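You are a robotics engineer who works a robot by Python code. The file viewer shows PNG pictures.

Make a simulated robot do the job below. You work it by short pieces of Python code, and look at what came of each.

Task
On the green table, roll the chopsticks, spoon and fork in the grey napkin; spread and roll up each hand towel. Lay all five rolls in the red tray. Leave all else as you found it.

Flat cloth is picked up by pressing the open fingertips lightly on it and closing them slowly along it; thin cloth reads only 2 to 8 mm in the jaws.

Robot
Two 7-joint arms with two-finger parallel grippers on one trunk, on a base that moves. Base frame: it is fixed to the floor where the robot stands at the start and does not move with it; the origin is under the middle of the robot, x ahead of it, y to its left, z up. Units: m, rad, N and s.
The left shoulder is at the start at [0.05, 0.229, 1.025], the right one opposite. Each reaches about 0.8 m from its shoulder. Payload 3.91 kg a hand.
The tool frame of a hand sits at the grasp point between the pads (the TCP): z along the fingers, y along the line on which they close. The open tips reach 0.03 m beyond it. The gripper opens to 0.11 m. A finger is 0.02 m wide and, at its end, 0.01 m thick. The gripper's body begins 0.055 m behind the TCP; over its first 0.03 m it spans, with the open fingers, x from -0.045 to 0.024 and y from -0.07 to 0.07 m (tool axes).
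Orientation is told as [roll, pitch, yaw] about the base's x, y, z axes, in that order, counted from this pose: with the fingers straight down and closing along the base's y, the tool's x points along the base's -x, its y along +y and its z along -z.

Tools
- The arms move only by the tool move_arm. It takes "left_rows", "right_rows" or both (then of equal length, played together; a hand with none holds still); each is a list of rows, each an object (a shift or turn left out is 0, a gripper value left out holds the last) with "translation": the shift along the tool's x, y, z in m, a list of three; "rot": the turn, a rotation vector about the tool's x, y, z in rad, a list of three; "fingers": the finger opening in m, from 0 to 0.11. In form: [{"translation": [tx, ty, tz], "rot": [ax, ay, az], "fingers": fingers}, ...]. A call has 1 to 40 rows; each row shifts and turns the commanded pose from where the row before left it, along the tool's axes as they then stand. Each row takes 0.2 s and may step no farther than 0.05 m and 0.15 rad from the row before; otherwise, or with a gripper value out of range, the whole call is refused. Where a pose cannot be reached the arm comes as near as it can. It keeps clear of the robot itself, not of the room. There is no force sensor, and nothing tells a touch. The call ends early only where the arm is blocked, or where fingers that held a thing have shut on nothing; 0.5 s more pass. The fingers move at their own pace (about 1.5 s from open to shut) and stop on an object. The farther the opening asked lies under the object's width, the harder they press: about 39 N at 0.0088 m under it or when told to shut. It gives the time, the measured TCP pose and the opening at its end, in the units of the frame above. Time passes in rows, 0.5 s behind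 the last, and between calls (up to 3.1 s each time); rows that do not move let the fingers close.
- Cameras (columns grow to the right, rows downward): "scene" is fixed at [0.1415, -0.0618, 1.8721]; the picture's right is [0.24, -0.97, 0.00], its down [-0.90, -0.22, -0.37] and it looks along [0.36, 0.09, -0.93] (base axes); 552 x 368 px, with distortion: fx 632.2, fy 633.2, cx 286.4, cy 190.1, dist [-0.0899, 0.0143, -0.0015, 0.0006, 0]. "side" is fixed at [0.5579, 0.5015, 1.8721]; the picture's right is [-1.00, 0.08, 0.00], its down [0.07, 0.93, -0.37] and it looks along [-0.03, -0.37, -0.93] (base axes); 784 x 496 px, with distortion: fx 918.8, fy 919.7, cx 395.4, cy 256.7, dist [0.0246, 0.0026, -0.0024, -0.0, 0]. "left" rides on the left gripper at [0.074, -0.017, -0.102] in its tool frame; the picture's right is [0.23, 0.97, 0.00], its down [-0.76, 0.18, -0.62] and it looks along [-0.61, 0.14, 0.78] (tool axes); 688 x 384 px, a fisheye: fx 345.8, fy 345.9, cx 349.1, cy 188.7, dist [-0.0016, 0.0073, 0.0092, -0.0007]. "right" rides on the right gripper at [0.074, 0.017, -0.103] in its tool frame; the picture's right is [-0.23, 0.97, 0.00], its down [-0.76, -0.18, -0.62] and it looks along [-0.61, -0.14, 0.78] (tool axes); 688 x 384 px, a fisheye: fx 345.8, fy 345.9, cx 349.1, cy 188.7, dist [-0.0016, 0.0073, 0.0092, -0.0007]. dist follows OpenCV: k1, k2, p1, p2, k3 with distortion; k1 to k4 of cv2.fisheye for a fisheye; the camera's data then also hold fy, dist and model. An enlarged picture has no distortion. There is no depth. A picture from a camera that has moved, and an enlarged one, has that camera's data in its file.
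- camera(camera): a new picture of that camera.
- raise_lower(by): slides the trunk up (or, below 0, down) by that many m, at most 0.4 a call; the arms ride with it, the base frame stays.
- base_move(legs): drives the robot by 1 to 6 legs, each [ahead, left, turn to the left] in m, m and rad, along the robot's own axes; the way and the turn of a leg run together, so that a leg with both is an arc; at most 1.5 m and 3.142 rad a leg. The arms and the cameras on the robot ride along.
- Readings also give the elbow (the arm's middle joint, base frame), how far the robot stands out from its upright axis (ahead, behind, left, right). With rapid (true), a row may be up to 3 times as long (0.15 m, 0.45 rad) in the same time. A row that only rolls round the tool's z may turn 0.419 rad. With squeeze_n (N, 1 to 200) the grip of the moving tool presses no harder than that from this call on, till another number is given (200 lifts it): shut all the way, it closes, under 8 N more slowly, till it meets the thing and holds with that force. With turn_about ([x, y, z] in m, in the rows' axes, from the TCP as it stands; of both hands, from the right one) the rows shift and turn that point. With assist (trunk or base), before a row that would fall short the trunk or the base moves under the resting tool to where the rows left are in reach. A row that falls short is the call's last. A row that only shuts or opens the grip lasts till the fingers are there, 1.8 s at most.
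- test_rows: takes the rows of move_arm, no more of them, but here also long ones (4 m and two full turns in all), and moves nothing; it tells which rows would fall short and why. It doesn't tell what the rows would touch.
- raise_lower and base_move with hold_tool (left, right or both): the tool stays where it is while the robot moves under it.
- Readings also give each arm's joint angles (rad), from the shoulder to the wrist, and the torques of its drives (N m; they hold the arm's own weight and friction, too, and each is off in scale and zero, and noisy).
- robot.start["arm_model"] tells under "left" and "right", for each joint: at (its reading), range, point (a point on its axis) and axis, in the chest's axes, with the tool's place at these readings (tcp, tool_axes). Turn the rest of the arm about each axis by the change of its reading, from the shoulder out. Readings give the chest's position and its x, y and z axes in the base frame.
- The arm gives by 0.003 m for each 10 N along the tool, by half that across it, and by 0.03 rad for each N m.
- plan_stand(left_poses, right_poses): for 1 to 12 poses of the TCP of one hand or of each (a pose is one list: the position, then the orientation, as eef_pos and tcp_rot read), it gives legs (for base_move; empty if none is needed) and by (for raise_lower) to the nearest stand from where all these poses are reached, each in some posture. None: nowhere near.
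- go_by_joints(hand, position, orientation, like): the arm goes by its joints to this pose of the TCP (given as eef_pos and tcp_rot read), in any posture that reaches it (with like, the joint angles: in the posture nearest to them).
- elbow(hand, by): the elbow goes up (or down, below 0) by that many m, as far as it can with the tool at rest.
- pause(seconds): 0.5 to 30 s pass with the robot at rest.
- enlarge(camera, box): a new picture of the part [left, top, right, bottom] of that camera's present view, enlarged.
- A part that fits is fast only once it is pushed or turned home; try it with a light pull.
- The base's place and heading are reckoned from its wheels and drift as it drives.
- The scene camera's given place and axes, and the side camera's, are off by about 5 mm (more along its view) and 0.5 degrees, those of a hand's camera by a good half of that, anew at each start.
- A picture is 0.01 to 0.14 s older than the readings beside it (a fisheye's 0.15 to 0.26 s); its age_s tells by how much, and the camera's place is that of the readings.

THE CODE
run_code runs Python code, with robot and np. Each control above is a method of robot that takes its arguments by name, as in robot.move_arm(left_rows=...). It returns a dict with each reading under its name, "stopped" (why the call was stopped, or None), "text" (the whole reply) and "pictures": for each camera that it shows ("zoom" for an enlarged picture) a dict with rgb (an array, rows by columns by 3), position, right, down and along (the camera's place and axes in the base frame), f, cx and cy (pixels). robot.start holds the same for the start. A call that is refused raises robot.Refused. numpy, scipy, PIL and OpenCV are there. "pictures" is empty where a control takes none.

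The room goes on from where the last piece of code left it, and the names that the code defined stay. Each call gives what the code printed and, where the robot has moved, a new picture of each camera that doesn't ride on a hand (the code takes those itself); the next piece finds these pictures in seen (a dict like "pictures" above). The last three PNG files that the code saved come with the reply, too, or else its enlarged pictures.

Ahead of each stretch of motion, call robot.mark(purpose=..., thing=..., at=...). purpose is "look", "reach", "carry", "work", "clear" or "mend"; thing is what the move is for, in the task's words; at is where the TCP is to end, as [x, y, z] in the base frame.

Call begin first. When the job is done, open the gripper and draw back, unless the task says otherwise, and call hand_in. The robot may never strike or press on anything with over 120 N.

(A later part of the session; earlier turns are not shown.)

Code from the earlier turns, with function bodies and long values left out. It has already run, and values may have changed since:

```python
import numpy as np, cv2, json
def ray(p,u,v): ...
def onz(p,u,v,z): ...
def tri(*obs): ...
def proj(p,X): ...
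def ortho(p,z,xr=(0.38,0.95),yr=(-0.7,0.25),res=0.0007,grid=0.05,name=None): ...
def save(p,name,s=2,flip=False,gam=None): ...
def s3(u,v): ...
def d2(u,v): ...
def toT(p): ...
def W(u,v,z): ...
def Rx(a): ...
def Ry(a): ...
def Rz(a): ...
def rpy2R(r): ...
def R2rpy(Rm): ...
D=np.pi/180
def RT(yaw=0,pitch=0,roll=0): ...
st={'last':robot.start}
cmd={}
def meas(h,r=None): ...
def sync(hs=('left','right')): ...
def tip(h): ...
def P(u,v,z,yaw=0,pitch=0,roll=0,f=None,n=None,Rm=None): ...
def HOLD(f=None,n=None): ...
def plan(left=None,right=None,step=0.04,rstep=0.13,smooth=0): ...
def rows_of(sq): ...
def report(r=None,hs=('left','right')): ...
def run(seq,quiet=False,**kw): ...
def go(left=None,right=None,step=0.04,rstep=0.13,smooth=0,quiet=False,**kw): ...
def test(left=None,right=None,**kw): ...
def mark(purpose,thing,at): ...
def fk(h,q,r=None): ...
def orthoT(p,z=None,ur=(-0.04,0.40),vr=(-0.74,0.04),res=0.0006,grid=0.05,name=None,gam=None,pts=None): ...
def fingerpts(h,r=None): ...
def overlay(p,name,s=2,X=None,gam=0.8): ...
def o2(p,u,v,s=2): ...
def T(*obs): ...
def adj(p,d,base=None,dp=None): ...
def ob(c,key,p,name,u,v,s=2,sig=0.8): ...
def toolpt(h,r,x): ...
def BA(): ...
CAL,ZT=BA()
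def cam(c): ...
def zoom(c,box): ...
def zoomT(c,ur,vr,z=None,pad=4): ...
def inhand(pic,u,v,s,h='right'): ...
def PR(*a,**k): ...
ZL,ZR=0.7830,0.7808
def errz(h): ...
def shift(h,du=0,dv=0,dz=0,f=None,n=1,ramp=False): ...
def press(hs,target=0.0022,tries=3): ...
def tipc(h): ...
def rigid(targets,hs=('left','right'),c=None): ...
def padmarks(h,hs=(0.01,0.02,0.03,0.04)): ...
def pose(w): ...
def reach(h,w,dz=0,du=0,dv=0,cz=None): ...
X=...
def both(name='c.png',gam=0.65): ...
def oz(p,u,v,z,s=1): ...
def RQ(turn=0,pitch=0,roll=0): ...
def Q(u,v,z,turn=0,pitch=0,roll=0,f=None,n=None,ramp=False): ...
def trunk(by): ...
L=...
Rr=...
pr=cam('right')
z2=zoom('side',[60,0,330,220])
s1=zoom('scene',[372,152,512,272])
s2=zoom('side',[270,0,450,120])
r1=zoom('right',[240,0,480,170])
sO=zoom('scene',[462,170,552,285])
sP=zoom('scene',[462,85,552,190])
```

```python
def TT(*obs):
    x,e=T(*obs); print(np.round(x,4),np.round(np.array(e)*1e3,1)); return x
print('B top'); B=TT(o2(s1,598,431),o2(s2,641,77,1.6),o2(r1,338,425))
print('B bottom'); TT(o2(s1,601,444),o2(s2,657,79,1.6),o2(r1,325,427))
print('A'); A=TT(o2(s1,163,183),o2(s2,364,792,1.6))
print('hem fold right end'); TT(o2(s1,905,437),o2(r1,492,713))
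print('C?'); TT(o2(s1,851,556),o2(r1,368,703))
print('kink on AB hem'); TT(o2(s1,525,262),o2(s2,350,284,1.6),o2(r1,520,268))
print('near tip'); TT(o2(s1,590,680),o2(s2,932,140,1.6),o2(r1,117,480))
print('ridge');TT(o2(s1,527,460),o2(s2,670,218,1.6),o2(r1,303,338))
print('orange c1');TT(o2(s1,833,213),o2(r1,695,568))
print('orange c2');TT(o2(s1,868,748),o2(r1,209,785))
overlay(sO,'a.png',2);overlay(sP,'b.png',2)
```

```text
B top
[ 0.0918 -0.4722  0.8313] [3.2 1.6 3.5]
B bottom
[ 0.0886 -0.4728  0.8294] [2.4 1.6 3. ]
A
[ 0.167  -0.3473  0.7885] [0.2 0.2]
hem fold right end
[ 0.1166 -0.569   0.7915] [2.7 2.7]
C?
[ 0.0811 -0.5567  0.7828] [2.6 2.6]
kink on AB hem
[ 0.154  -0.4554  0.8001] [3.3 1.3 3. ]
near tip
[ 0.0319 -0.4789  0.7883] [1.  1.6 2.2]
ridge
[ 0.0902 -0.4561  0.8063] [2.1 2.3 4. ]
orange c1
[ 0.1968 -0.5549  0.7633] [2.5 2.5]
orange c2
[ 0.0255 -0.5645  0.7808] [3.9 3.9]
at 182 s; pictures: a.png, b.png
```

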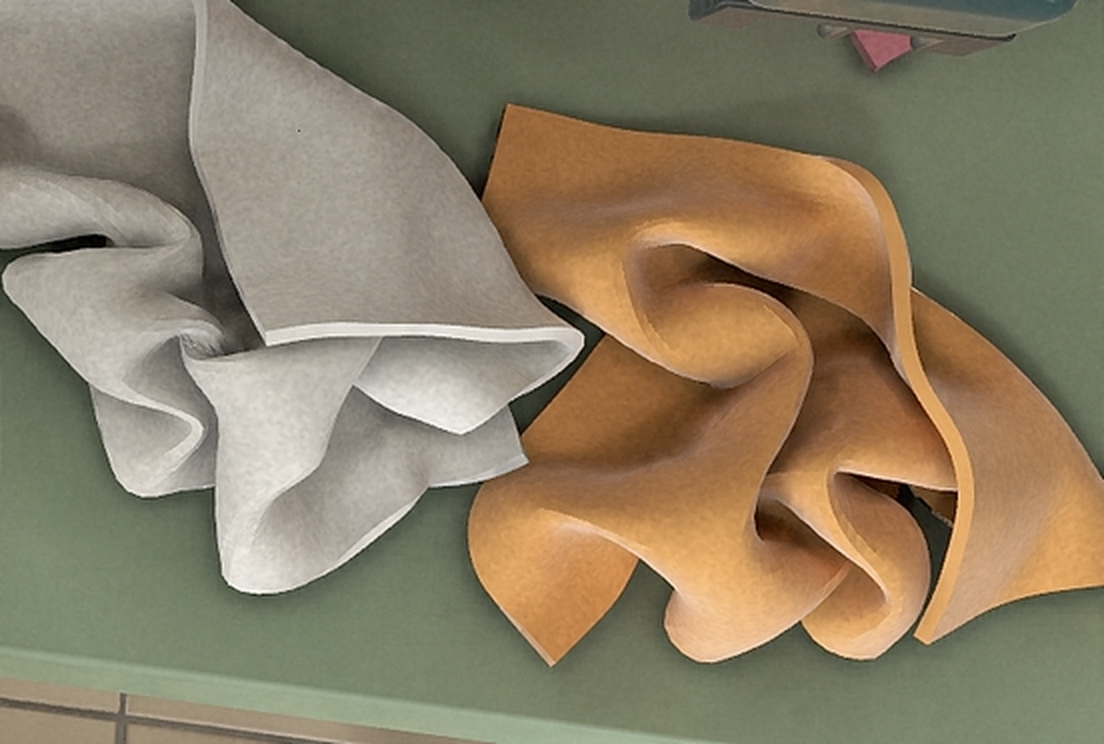

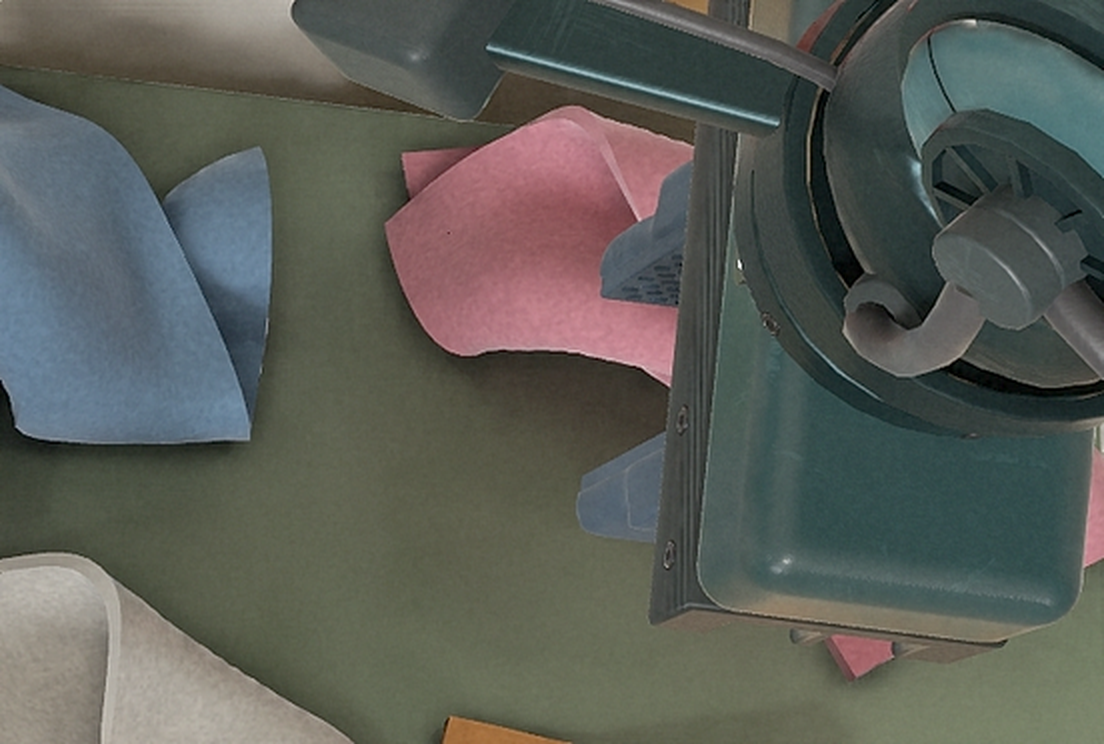

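```python
mark('reach','white hand towel',W(0.09,-0.474,0.85))
trunk(-0.25); report()
orthoT(s1,ZT+0.004,(0.02,0.26),(-0.6,-0.3),0.0003,0.02,name='a.png',gam=0.9)
rz=zoomT('right',(0.03,0.2),(-0.56,-0.42),0.82); overlay(rz,'b.png',1.5)
lz=zoomT('left',(0.08,0.24),(-0.48,-0.32),0.79); overlay(lz,'c.png',1.5)
```

```text
left tip [ 0.0855 -0.2699  0.9411] err mm [0. 0. 0.] rot err [0. 0. 0.] open 0.0296 q [2.05, 0.07, -1.67, 1.62, 1.91, -1.25, 0.38] tq [12.3, 2.19, 5.77, -2.56, -0.23, 0.28, 0.03] elb [0.0146 0.0798 1.1661]
right tip [ 0.0756 -0.4653  0.9411] err mm [0. 0. 0.] rot err [0. 0. 0.] open 0.0298 q [2.24, 1.32, -1.84, 2.17, -1.42, 1.62, -0.72] tq [6.37, -3.78, 4.99, -1.03, -0.31, -0.25, -0.21] elb [-0.1828 -0.6766  1.081 ]
t 185.7 stopped None chest z 1.0253
at 186 s; pictures: scene, side, a.png, b.png, c.png
```

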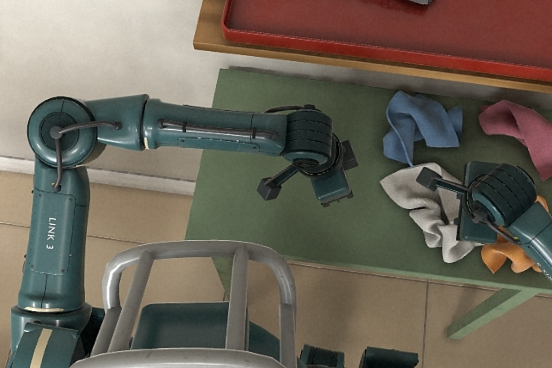

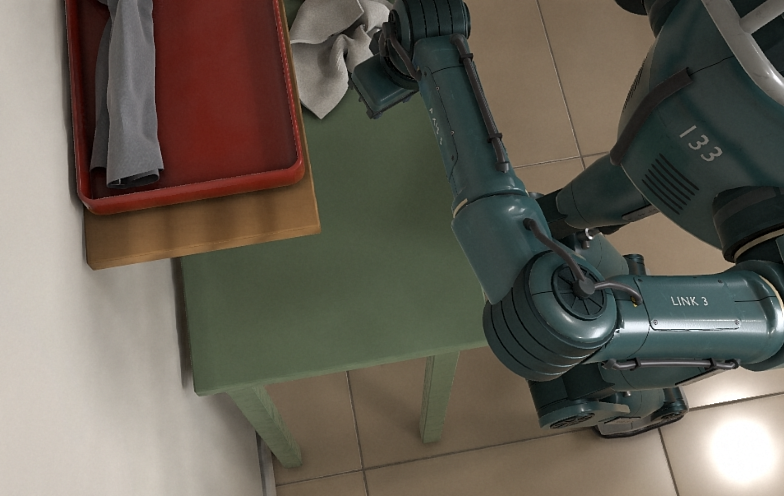

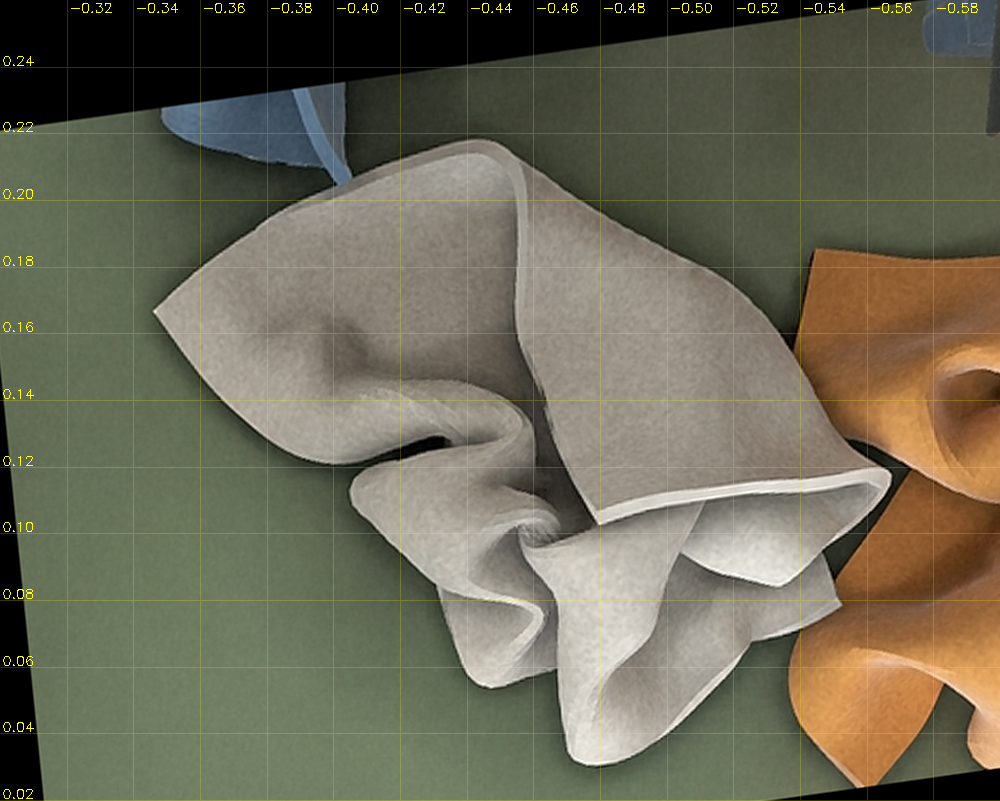

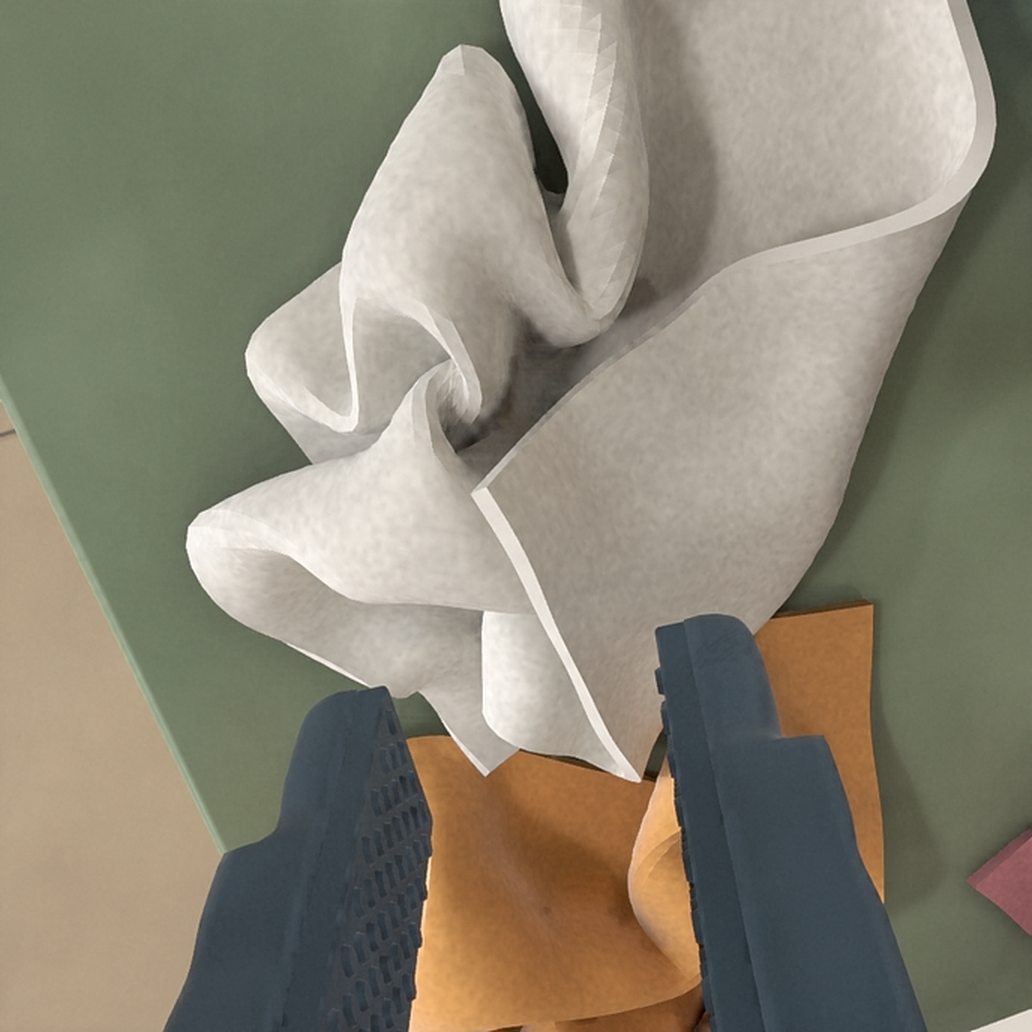

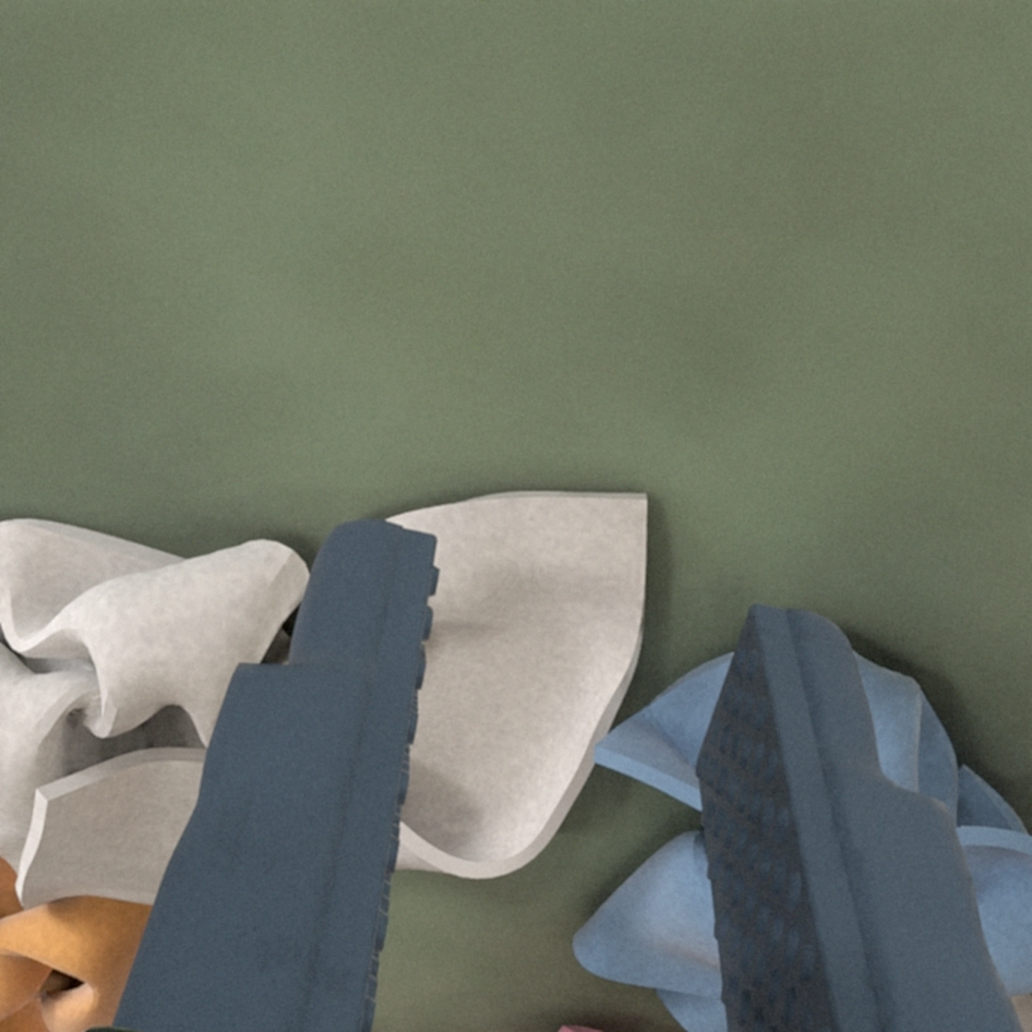

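```python
print('B top'); B=TT(o2(s1,598,431),o2(s2,641,77,1.6),o2(rz,488,488,1.5),o2(lz,48,798,1.5))
TT(o2(rz,488,488,1.5),o2(lz,48,798,1.5)); TT(o2(s1,598,431),o2(s2,641,77,1.6))
print('A'); TT(o2(s1,163,183),o2(s2,364,792,1.6),o2(lz,646,499,1.5)); print(oz(lz,646,499,ZT+0.004,1.5))
print('ridge tip');TT(o2(rz,450,362,1.5),o2(lz,97,675,1.5))
print('ridge 2 (left knuckle)');TT(o2(rz,355,425,1.5),o2(lz,20,650,1.5))
print('hem kink');TT(o2(rz,728,262,1.5),o2(s2,350,278,1.6),o2(s1,527,262))
print('hem BC mid'); 
for s in (rz,lz): print(toT(s['position']))
print(oz(rz,488,488,B[2],1.5))
```

```text
B top
[ 0.0895 -0.4708  0.836 ] [2.7 1.5 4.2 4.1]
[ 0.0897 -0.4743  0.8343] [3.6 3.6]
[ 0.0899 -0.4692  0.8351] [1.3 1.3]
A
[ 0.1659 -0.3486  0.7876] [1.8 1.3 3. ]
[ 0.163  -0.3498  0.7886]
ridge tip
[ 0.0907 -0.4571  0.8086] [5.5 5.5]
ridge 2 (left knuckle)
[ 0.0715 -0.4634  0.8058] [3.1 3.1]
hem kink
[ 0.1533 -0.4542  0.8052] [3.7 0.3 3.8]
hem BC mid
[ 0.0584 -0.3922  1.0742]
[ 0.0217 -0.182   1.0458]
[ 0.0931 -0.4733  0.836 ]
at 186 s; pictures: none, as the robot has not moved
```

```python
def dirv(turn): return np.array([np.cos(turn*D),np.sin(turn*D)])
def back(x,d,f=None,n=None):
    y=dict(x); y['p']=x['p']-d*x['R'][:,2]; y['f']=f if f is not None else x['f']; y['n']=n; return y
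A2=np.array([0.164,-0.349]); nA=dirv(38); tA=np.array([nA[1],-nA[0]])
gA=A2-0.018*nA+0.017*tA
GL=Q(gA[0],gA[1],ZL+0.001,38,0,-7,f=0.03)
GR=Q(0.106,-0.481,0.824,-22,-35,0,f=0.026)
print(gA,reach('left',GL),reach('right',GR))
L=[Q(0.10,-0.31,0.86,33,0,-11,n=3),back(GL,0.022,n=3)]
Rr=[back(GR,0.07,n=3),back(GR,0.028,n=3)]
test(L+[GL],Rr+[GR])
```

```text
[ 0.16028205 -0.37347809] 0.591 0.257
8 rows: left hand would fall short: row 7, 8 (row 7: joint 2 at its end (1 is at the shoulder); short by 0.012 m and 0.017 rad; no clear posture reaches the last pose from here; it does with the base 0.1 m ahead and 0.0 to the left; it does with the tool turned by [0.0, -0.262, 0.017] rad about the base axes; with assist the robot looks for a place from which the rows are in reach)
right hand would fall short: row 4 (row 4: joint 4 at its end (1 is at the shoulder); short by 0.006 m and 0.035 rad; another posture of the arm reaches the last pose; with assist the robot looks for a place from which the rows are in reach)
at 186 s; pictures: scene, side
```

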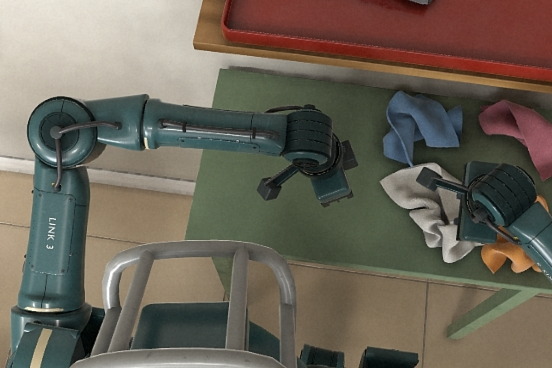

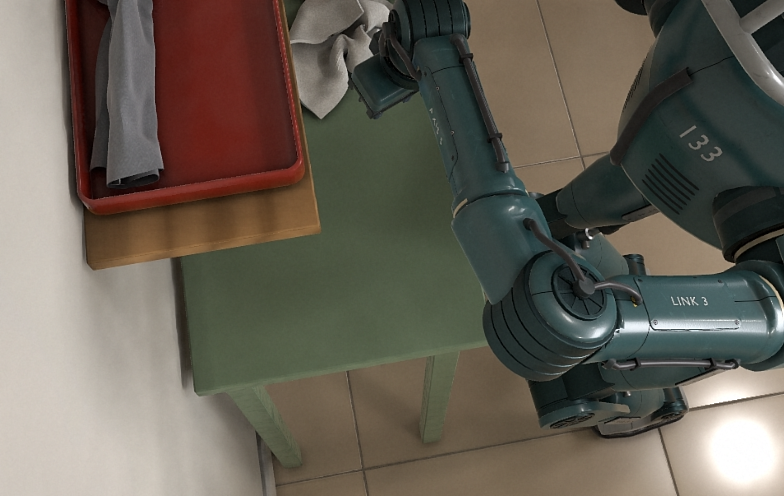

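```python
def tq(left=None,right=None,**kw):
    seq=plan(left,right,**kw); rows={h:rows_of(s) for h,s in seq.items()}
    r=robot.test_rows(**{h+'_rows':rw[:40] for h,rw in rows.items()}); print(len(next(iter(rows.values()))),r['text'][:330].replace('\n',' | ')); return r
for ro in (-11,-14,-17,-20):
    GL=Q(gA[0],gA[1],ZL+0.001,38,0,ro,f=0.03)
    L=[Q(0.10,-0.31,0.86,33,0,-15,n=3),back(GL,0.022,n=3),GL]
    print(ro,reach('left',GL)); tq(L)
Rr=[Q(0.085,-0.472,0.89,-15,-25,0,f=0.026,n=3),back(GR,0.028,n=3)]
tq(None,Rr+[GR])
```

```text
-11 0.576
7 every row is in reach
-14 0.565
7 every row is in reach
-17 0.554
7 every row is in reach
-20 0.543
7 every row is in reach
7 every row is in reach
at 186 s; pictures: scene, side
```

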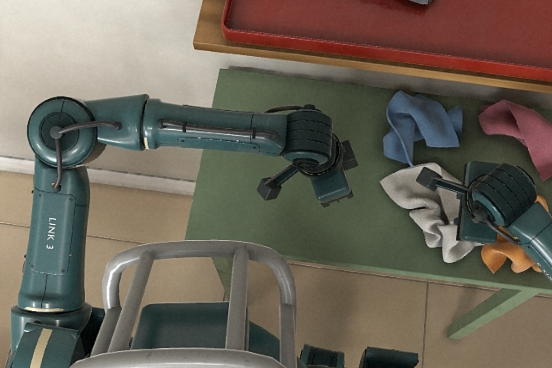

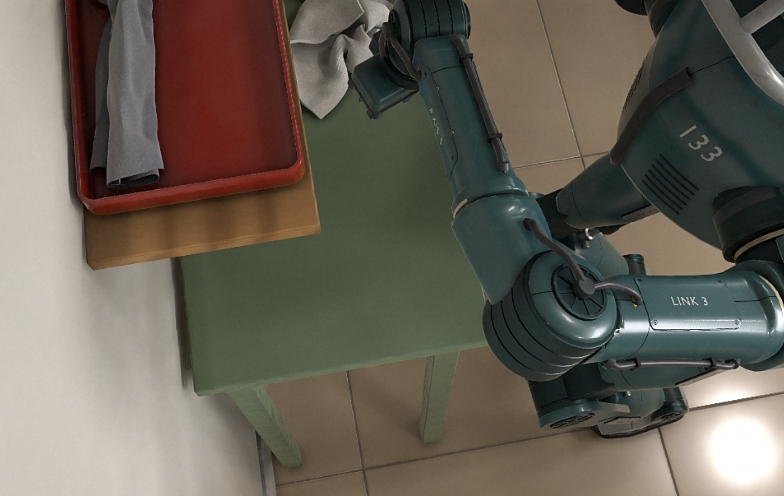

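```python
GL=Q(gA[0],gA[1],ZL+0.0015,38,0,-12,f=0.03)
L=[Q(0.105,-0.315,0.86,33,0,-15,n=3),back(GL,0.02,n=3)]
Rr=[Q(0.085,-0.472,0.89,-15,-25,0,f=0.026,n=3),back(GR,0.028,n=3)]
go(L,Rr,smooth=1)
def fz(h,pad=95):
    p=cam(h); x=meas(h)[0]+0.04*meas(h)[1][:,2]; c=proj(p,np.array([x]))[0]
    return zoom(h,[max(0,c[0]-pad),max(0,c[1]-pad),min(688,c[0]+pad),min(384,c[1]+pad)])
def padpts(x,f=None):
    f=x['f'] if f is None else f; Rm=x['R']; t=x['p']+0.03*Rm[:,2]
    return np.array([t+sx*0.01*Rm[:,0]+sy*(f/2+k)*Rm[:,1] for sx in (-1,1) for sy in (-1,1) for k in (0,0.008)])
rz2=fz('right'); lz2=fz('left')
overlay(rz2,'b.png',1.5,padpts(GR)); overlay(lz2,'c.png',1.5,padpts(GL))
```

```text
left tip [ 0.1578 -0.37    0.8036] err mm [ 0.1  0.1 -0.5] rot err [ 0.002 -0.001  0.003] open 0.0296 q [1.73, -0.4, -1.85, 0.89, 1.83, -1.21, 0.35] tq [14.47, 1.76, 4.62, -1.77, -0.17, 0.21, 0.02] elb [ 0.0134 -0.0606  1.063 ]
right tip [ 0.0909 -0.4738  0.8466] err mm [-0.2  1.2 -0.4] rot err [-0.003 -0.002  0.001] open 0.0258 q [1.99, 1.36, -2.01, 2.47, -2.16, 1.44, -0.04] tq [6.63, -2.55, 5.23, 0.27, -0.56, 0.08, -0.24] elb [-0.1844 -0.6816  1.0501]
t 187.4 stopped None chest z 1.0254
at 187 s; pictures: scene, side, b.png, c.png
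```

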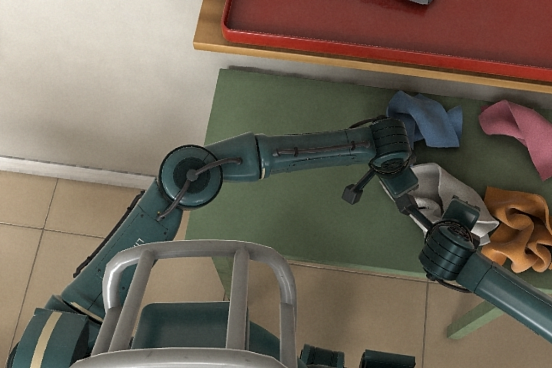

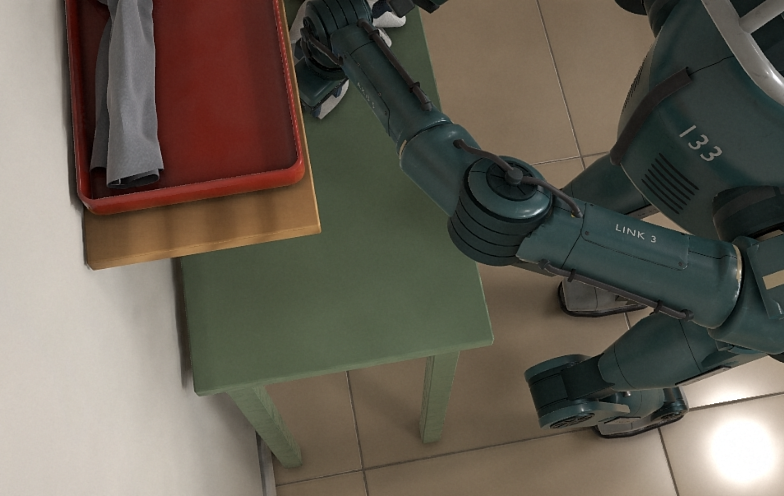

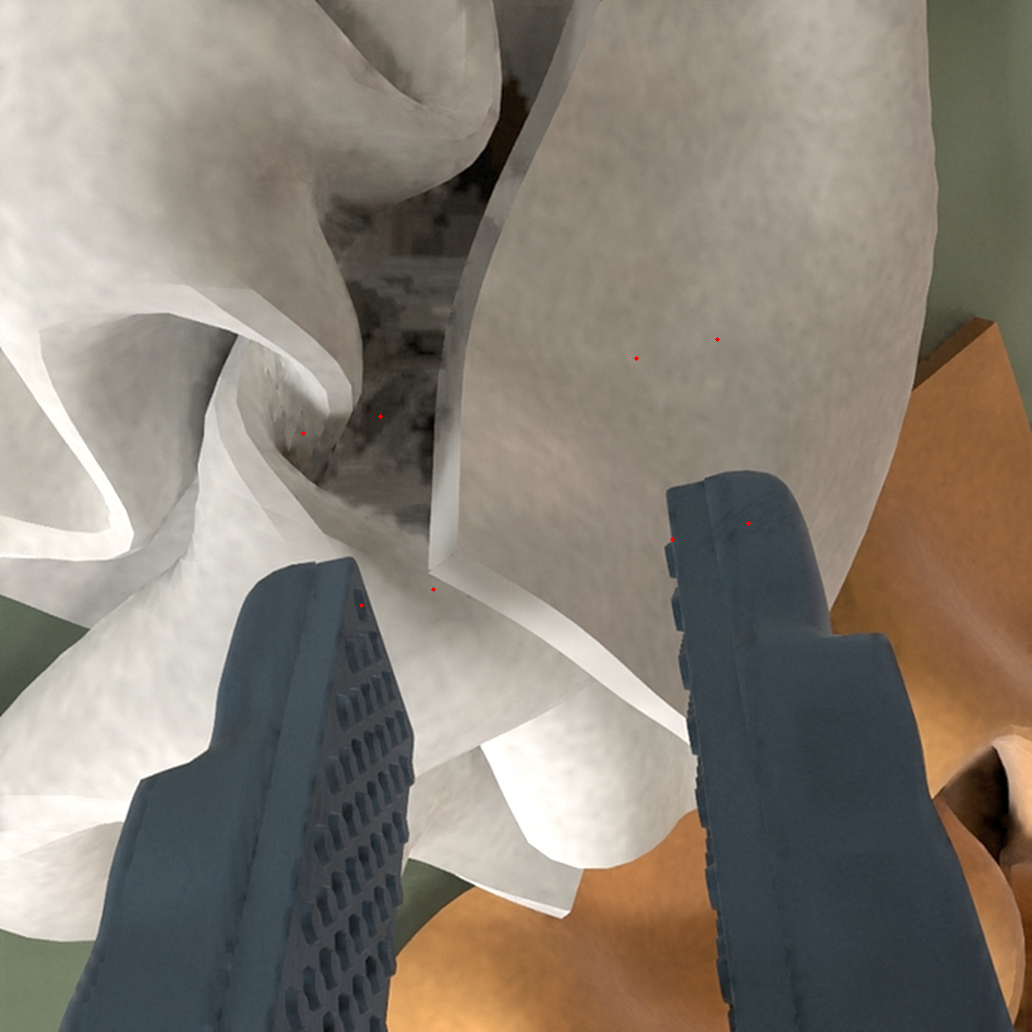

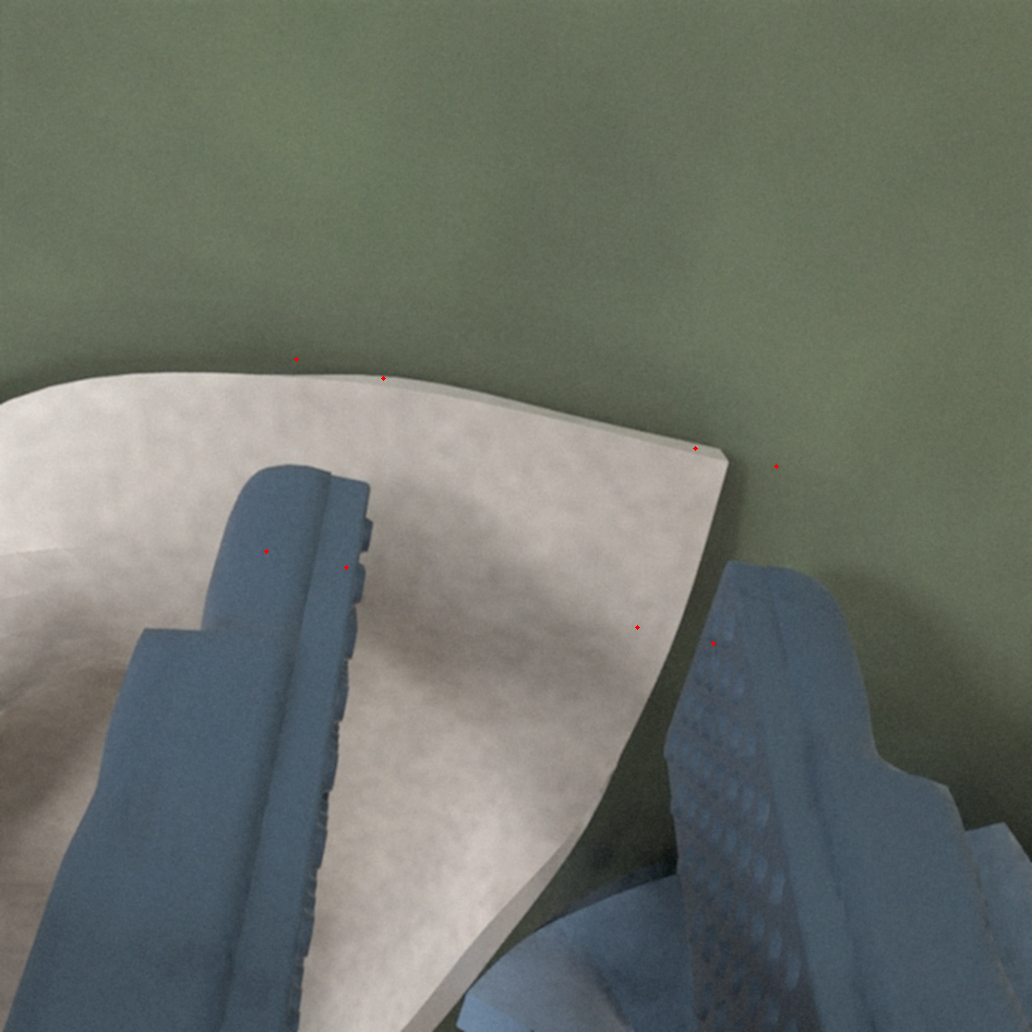

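```python
B2=TT(o2(rz,488,488,1.5),o2(rz2,458,552,1.5))
TT(o2(rz,472,492,1.5),o2(rz2,429,571,1.5))
B3=TT(o2(rz,488,488,1.5),o2(rz2,458,552,1.5),o2(s1,598,431),o2(s2,641,77,1.6))
def loc(x,X3): 
    return np.round((x['R'].T@(W(*X3)-(x['p']+0.03*x['R'][:,2])))*1e3,1)
print(loc(GR,B2),loc(GR,B3))
print('ridge'); a=TT(o2(rz,450,362,1.5),o2(rz2,240,335,1.5)); print(loc(GR,a))
a=TT(o2(rz,480,415,1.5),o2(rz2,350,395,1.5)); print(loc(GR,a))
a=TT(o2(rz,485,612,1.5),o2(rz2,482,747,1.5)); print(loc(GR,a))
print(oz(lz2,728,460,ZL+0.004,1.5))
```

```text
[ 0.0935 -0.4746  0.8323] [0.2 0.2]
[ 0.0906 -0.4751  0.83  ] [0.2 0.2]
[ 0.0912 -0.4708  0.8358] [3.  1.5 3.5 1. ]
[  1.3  -6.7 -14.8] [  3.9  -7.6 -19.7]
ridge
[ 0.0973 -0.4579  0.8025] [0.2 0.2]
[ 18.2 -26.    8. ]
[ 0.0996 -0.4671  0.8109] [0.7 0.7]
[ 10.5 -16.6   4.3]
[ 0.0864 -0.5048  0.8176] [1.9 1.9]
[-29.4 -11.3  -0.1]
[ 0.1661 -0.353   0.787 ]
at 187 s; pictures: none, as the robot has not moved
```

```python
A2=np.array([0.166,-0.353]); gA=A2-0.018*nA+0.016*tA
GL=Q(gA[0],gA[1],ZL+0.002,38,0,-14,f=0.03,n=3)
GR2=back(GR,-0.002,n=3)
r=tq([GL],[GR2])
if 'every row' in r['text']:
    go([GL],[GR2])
    rz2=fz('right'); lz2=fz('left')
    overlay(rz2,'b.png',1.2); overlay(lz2,'c.png',1.2)
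```

```text
3 every row is in reach
left tip [ 0.1617 -0.3759  0.7874] err mm [0.1 0.8 2.4] rot err [-0.001  0.002  0.006] open 0.0296 q [1.69, -0.4, -1.87, 0.88, 1.79, -1.15, 0.36] tq [11.65, 0.48, 3.97, -1.64, -0.08, 0.19, -0.06] elb [ 0.0142 -0.0615  1.0519]
right tip [ 0.1069 -0.4812  0.8224] err mm [-0.2  0.2 -0. ] rot err [-0.003 -0.002  0.003] open 0.0258 q [1.92, 1.34, -2.04, 2.4, -2.24, 1.37, -0.04] tq [6.46, -2.11, 5.18, 0.46, -0.54, -0.15, -0.25] elb [-0.1773 -0.6792  1.0459]
t 188.3 stopped None chest z 1.0255
at 188 s; pictures: scene, side, b.png, c.png
```

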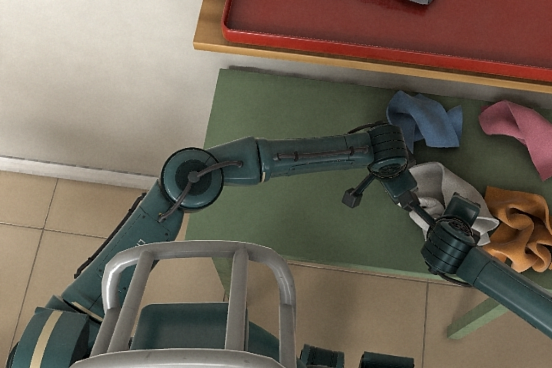

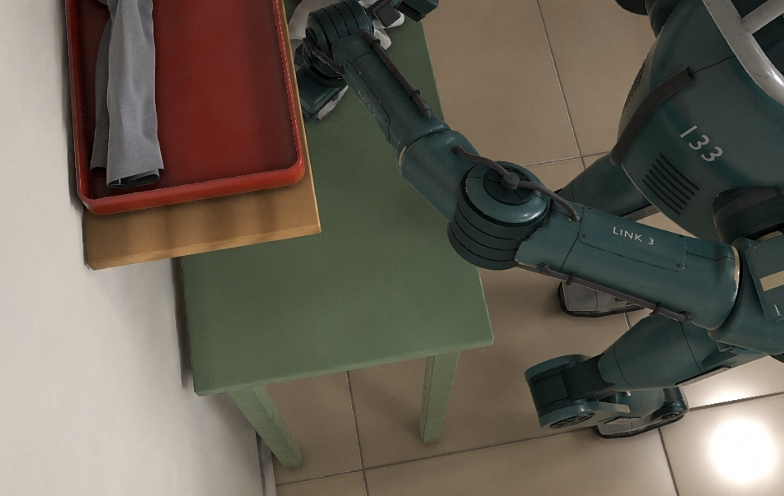

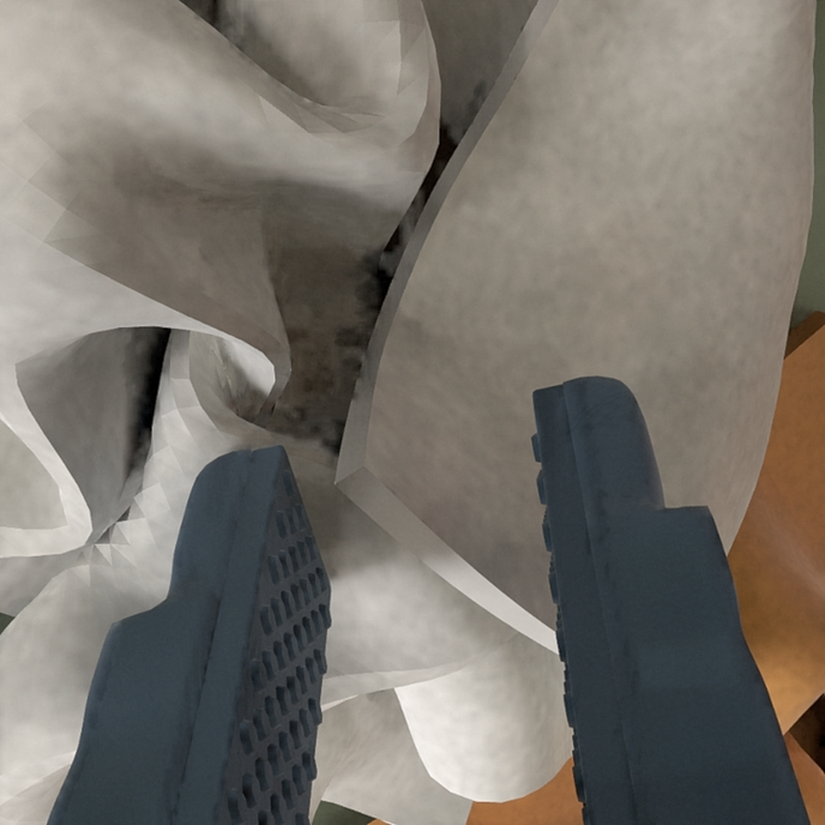

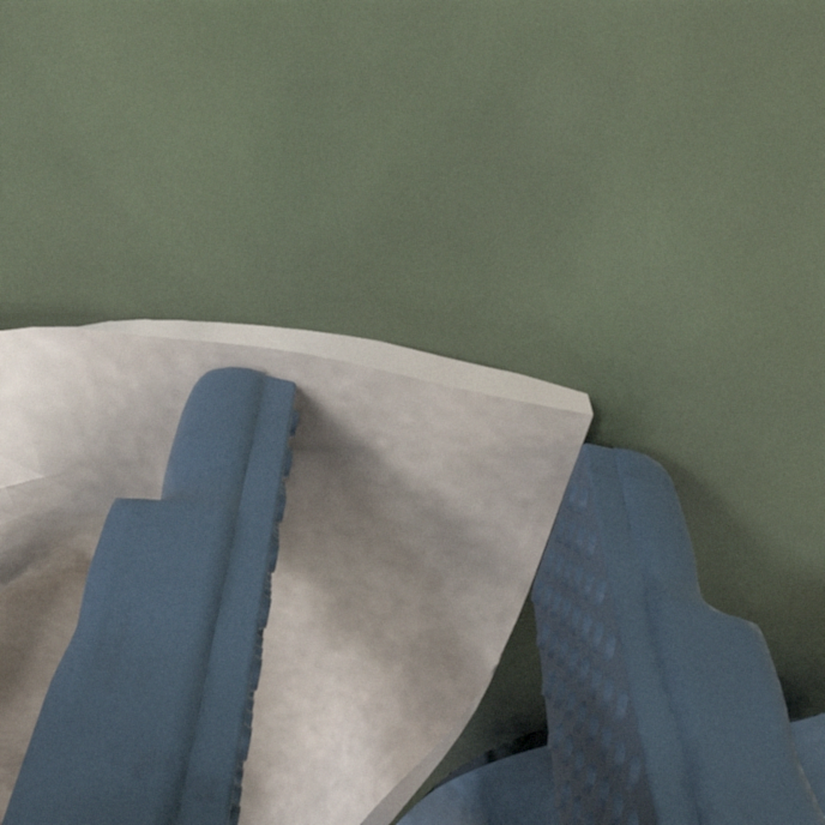

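```python
lz3=zoomT('left',(0.06,0.15),(-0.52,-0.44),0.82); overlay(lz3,'a.png',1.2,padpts(GR2))
s3_=zoom('side',[320,0,420,50]); overlay(s3_,'b.png',1.4,padpts(GR2))
overlay(rz2,'c.png',1.2,padpts(GR2))
```

```text
at 188 s; pictures: a.png, b.png, c.png
```

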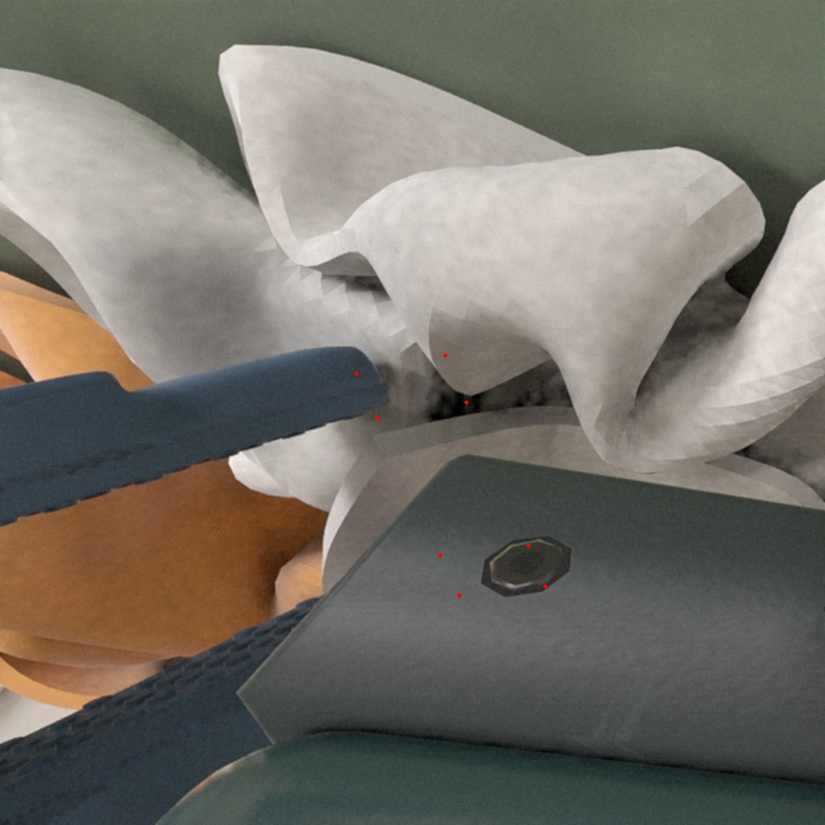

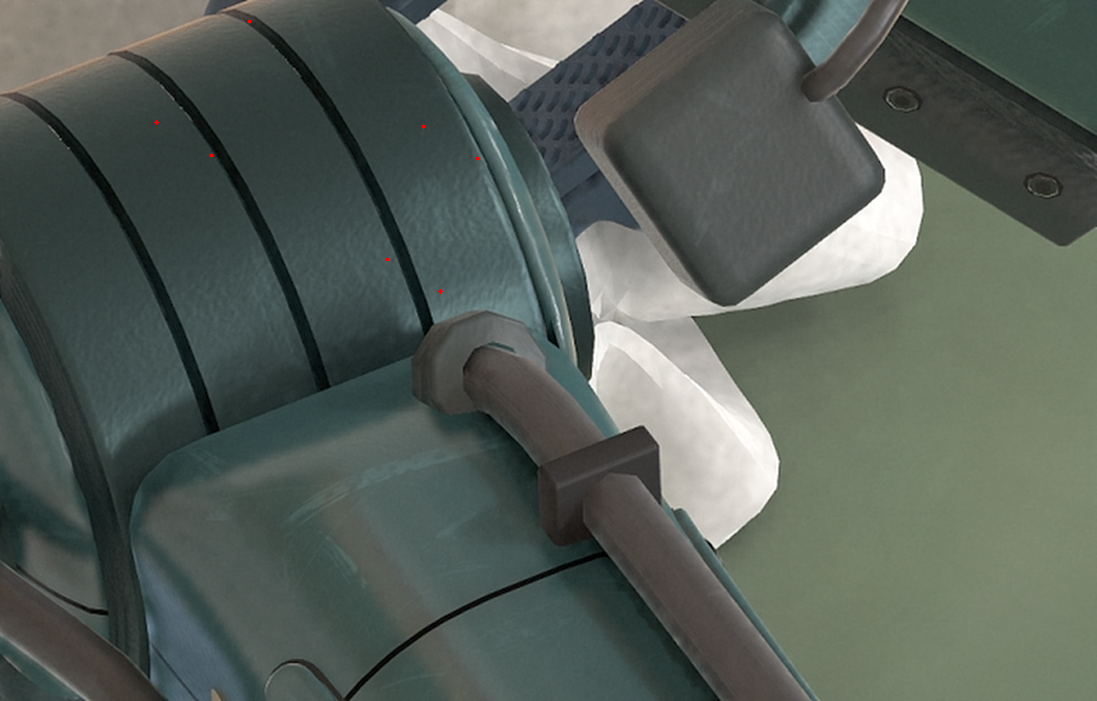

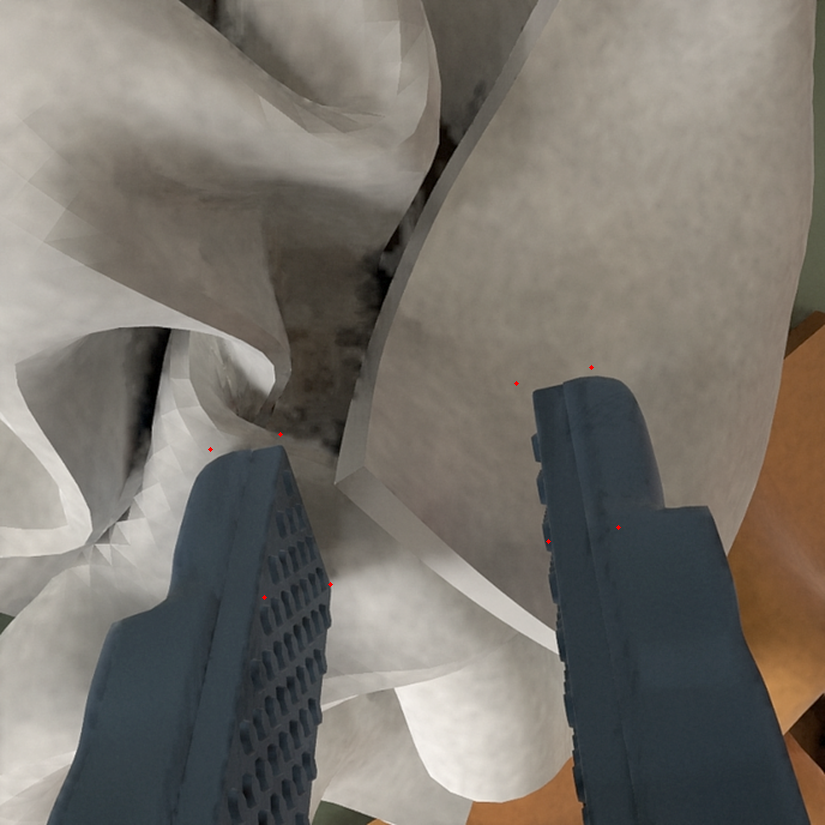

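```python
K=np.array([W(0.0973,-0.4579,0.8025),W(0.0996,-0.4671,0.8109),W(0.0864,-0.5048,0.8176),W(0.0935,-0.4746,0.8323),W(0.0906,-0.4751,0.83)])
overlay(rz2,'c.png',1.2,K)
for z in (0.825,0.82,0.815,0.81): 
    a=oz(rz2,337,485,z,1.2); print(a,loc(GR2,a))
sc=zoom('scene',[400,170,500,250]); overlay(sc,'a.png',1.6,K)
pr=cam('right'); overlay(pr,'b.png',1.6,K)
```

```text
[ 0.1    -0.4711  0.825 ] [ 6.9 -7.  -8.1]
[ 0.1009 -0.4746  0.82  ] [ 4.  -8.1 -2.8]
[ 0.1019 -0.4781  0.815 ] [ 1.2 -9.2  2.6]
[ 0.1029 -0.4816  0.81  ] [ -1.7 -10.2   7.9]
at 188 s; pictures: c.png, a.png, b.png
```

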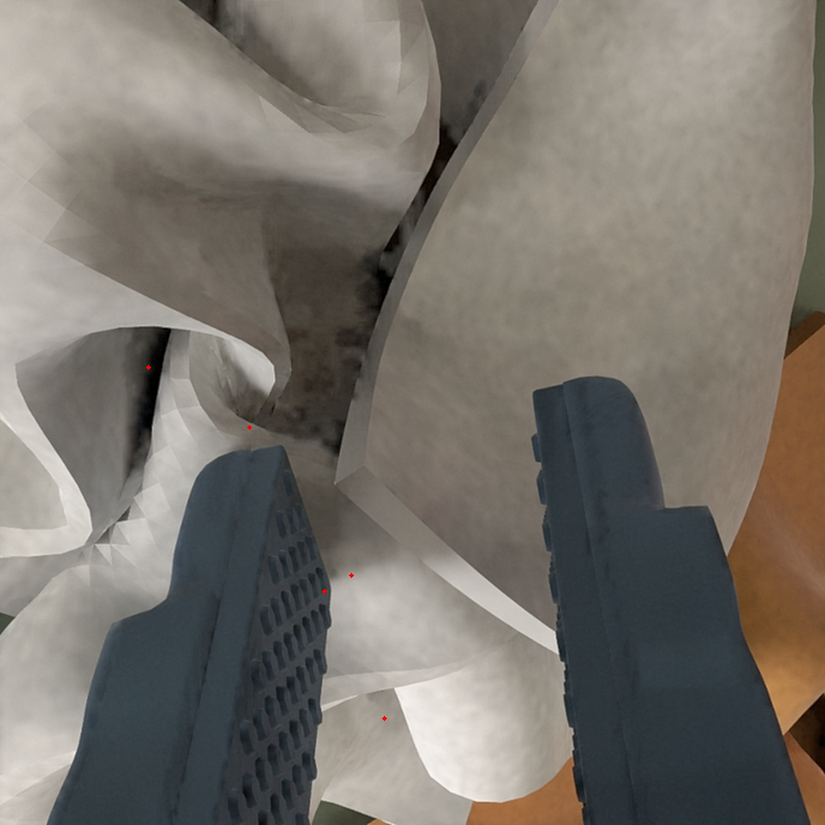

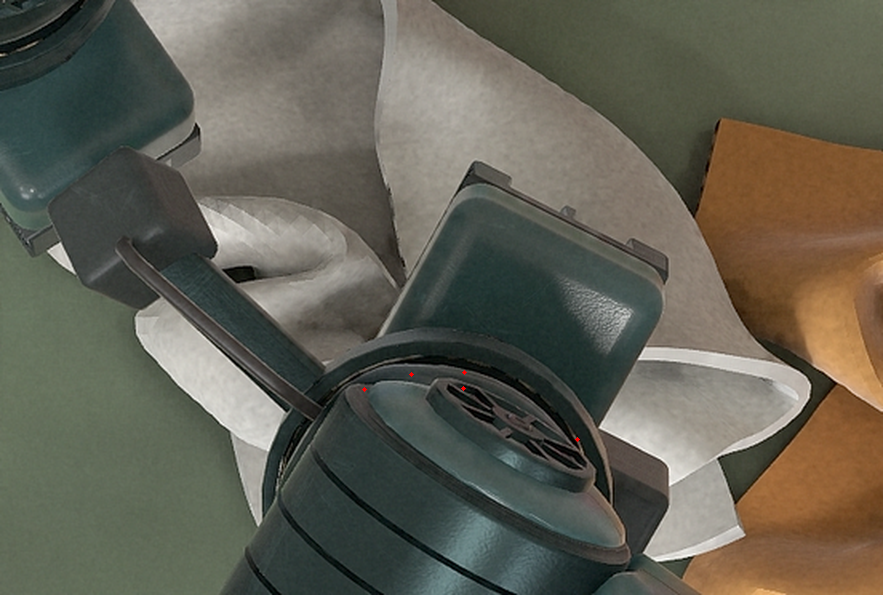

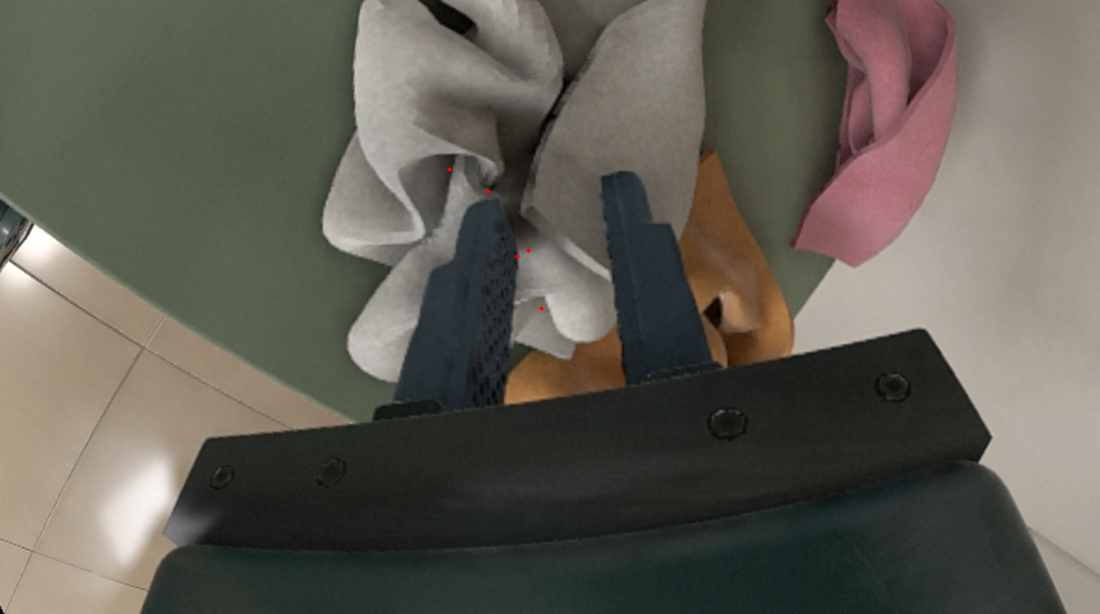

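```python
go([HOLD(f=0,n=1),HOLD(n=2)],[shift('right',dz=-0.004,n=1),shift('right',du=0.002,dz=-0.007,n=2)],squeeze_n=25)
GR3=dict(p=cmd['right'][0],R=cmd['right'][1],f=0.026)
rz2=fz('right'); lz2=fz('left')
lz3=zoomT('left',(0.06,0.15),(-0.52,-0.44),0.82); overlay(lz3,'a.png',1.2,padpts(GR3))
overlay(rz2,'b.png',1.2); overlay(lz2,'c.png',1.2)
```

```text
left tip [ 0.1616 -0.3772  0.7877] err mm [-0.2 -0.3  2.6] rot err [-0.009 -0.003  0.006] open 0.0042 q [1.69, -0.39, -1.87, 0.9, 1.78, -1.14, 0.37] tq [11.82, 1.5, 3.12, -1.22, -0.24, -0.19, 0.0] elb [ 0.0154 -0.0596  1.052 ]
right tip [ 0.1089 -0.4813  0.8148] err mm [-0.2  0.1 -0.6] rot err [-0.003 -0.002  0.003] open 0.0258 q [1.9, 1.34, -2.05, 2.39, -2.26, 1.35, -0.03] tq [6.63, -1.29, 4.81, 0.97, -0.62, -0.09, -0.2] elb [-0.1753 -0.6784  1.0448]
t 189.6 stopped None chest z 1.0254
at 190 s; pictures: scene, side, a.png, b.png, c.png
```

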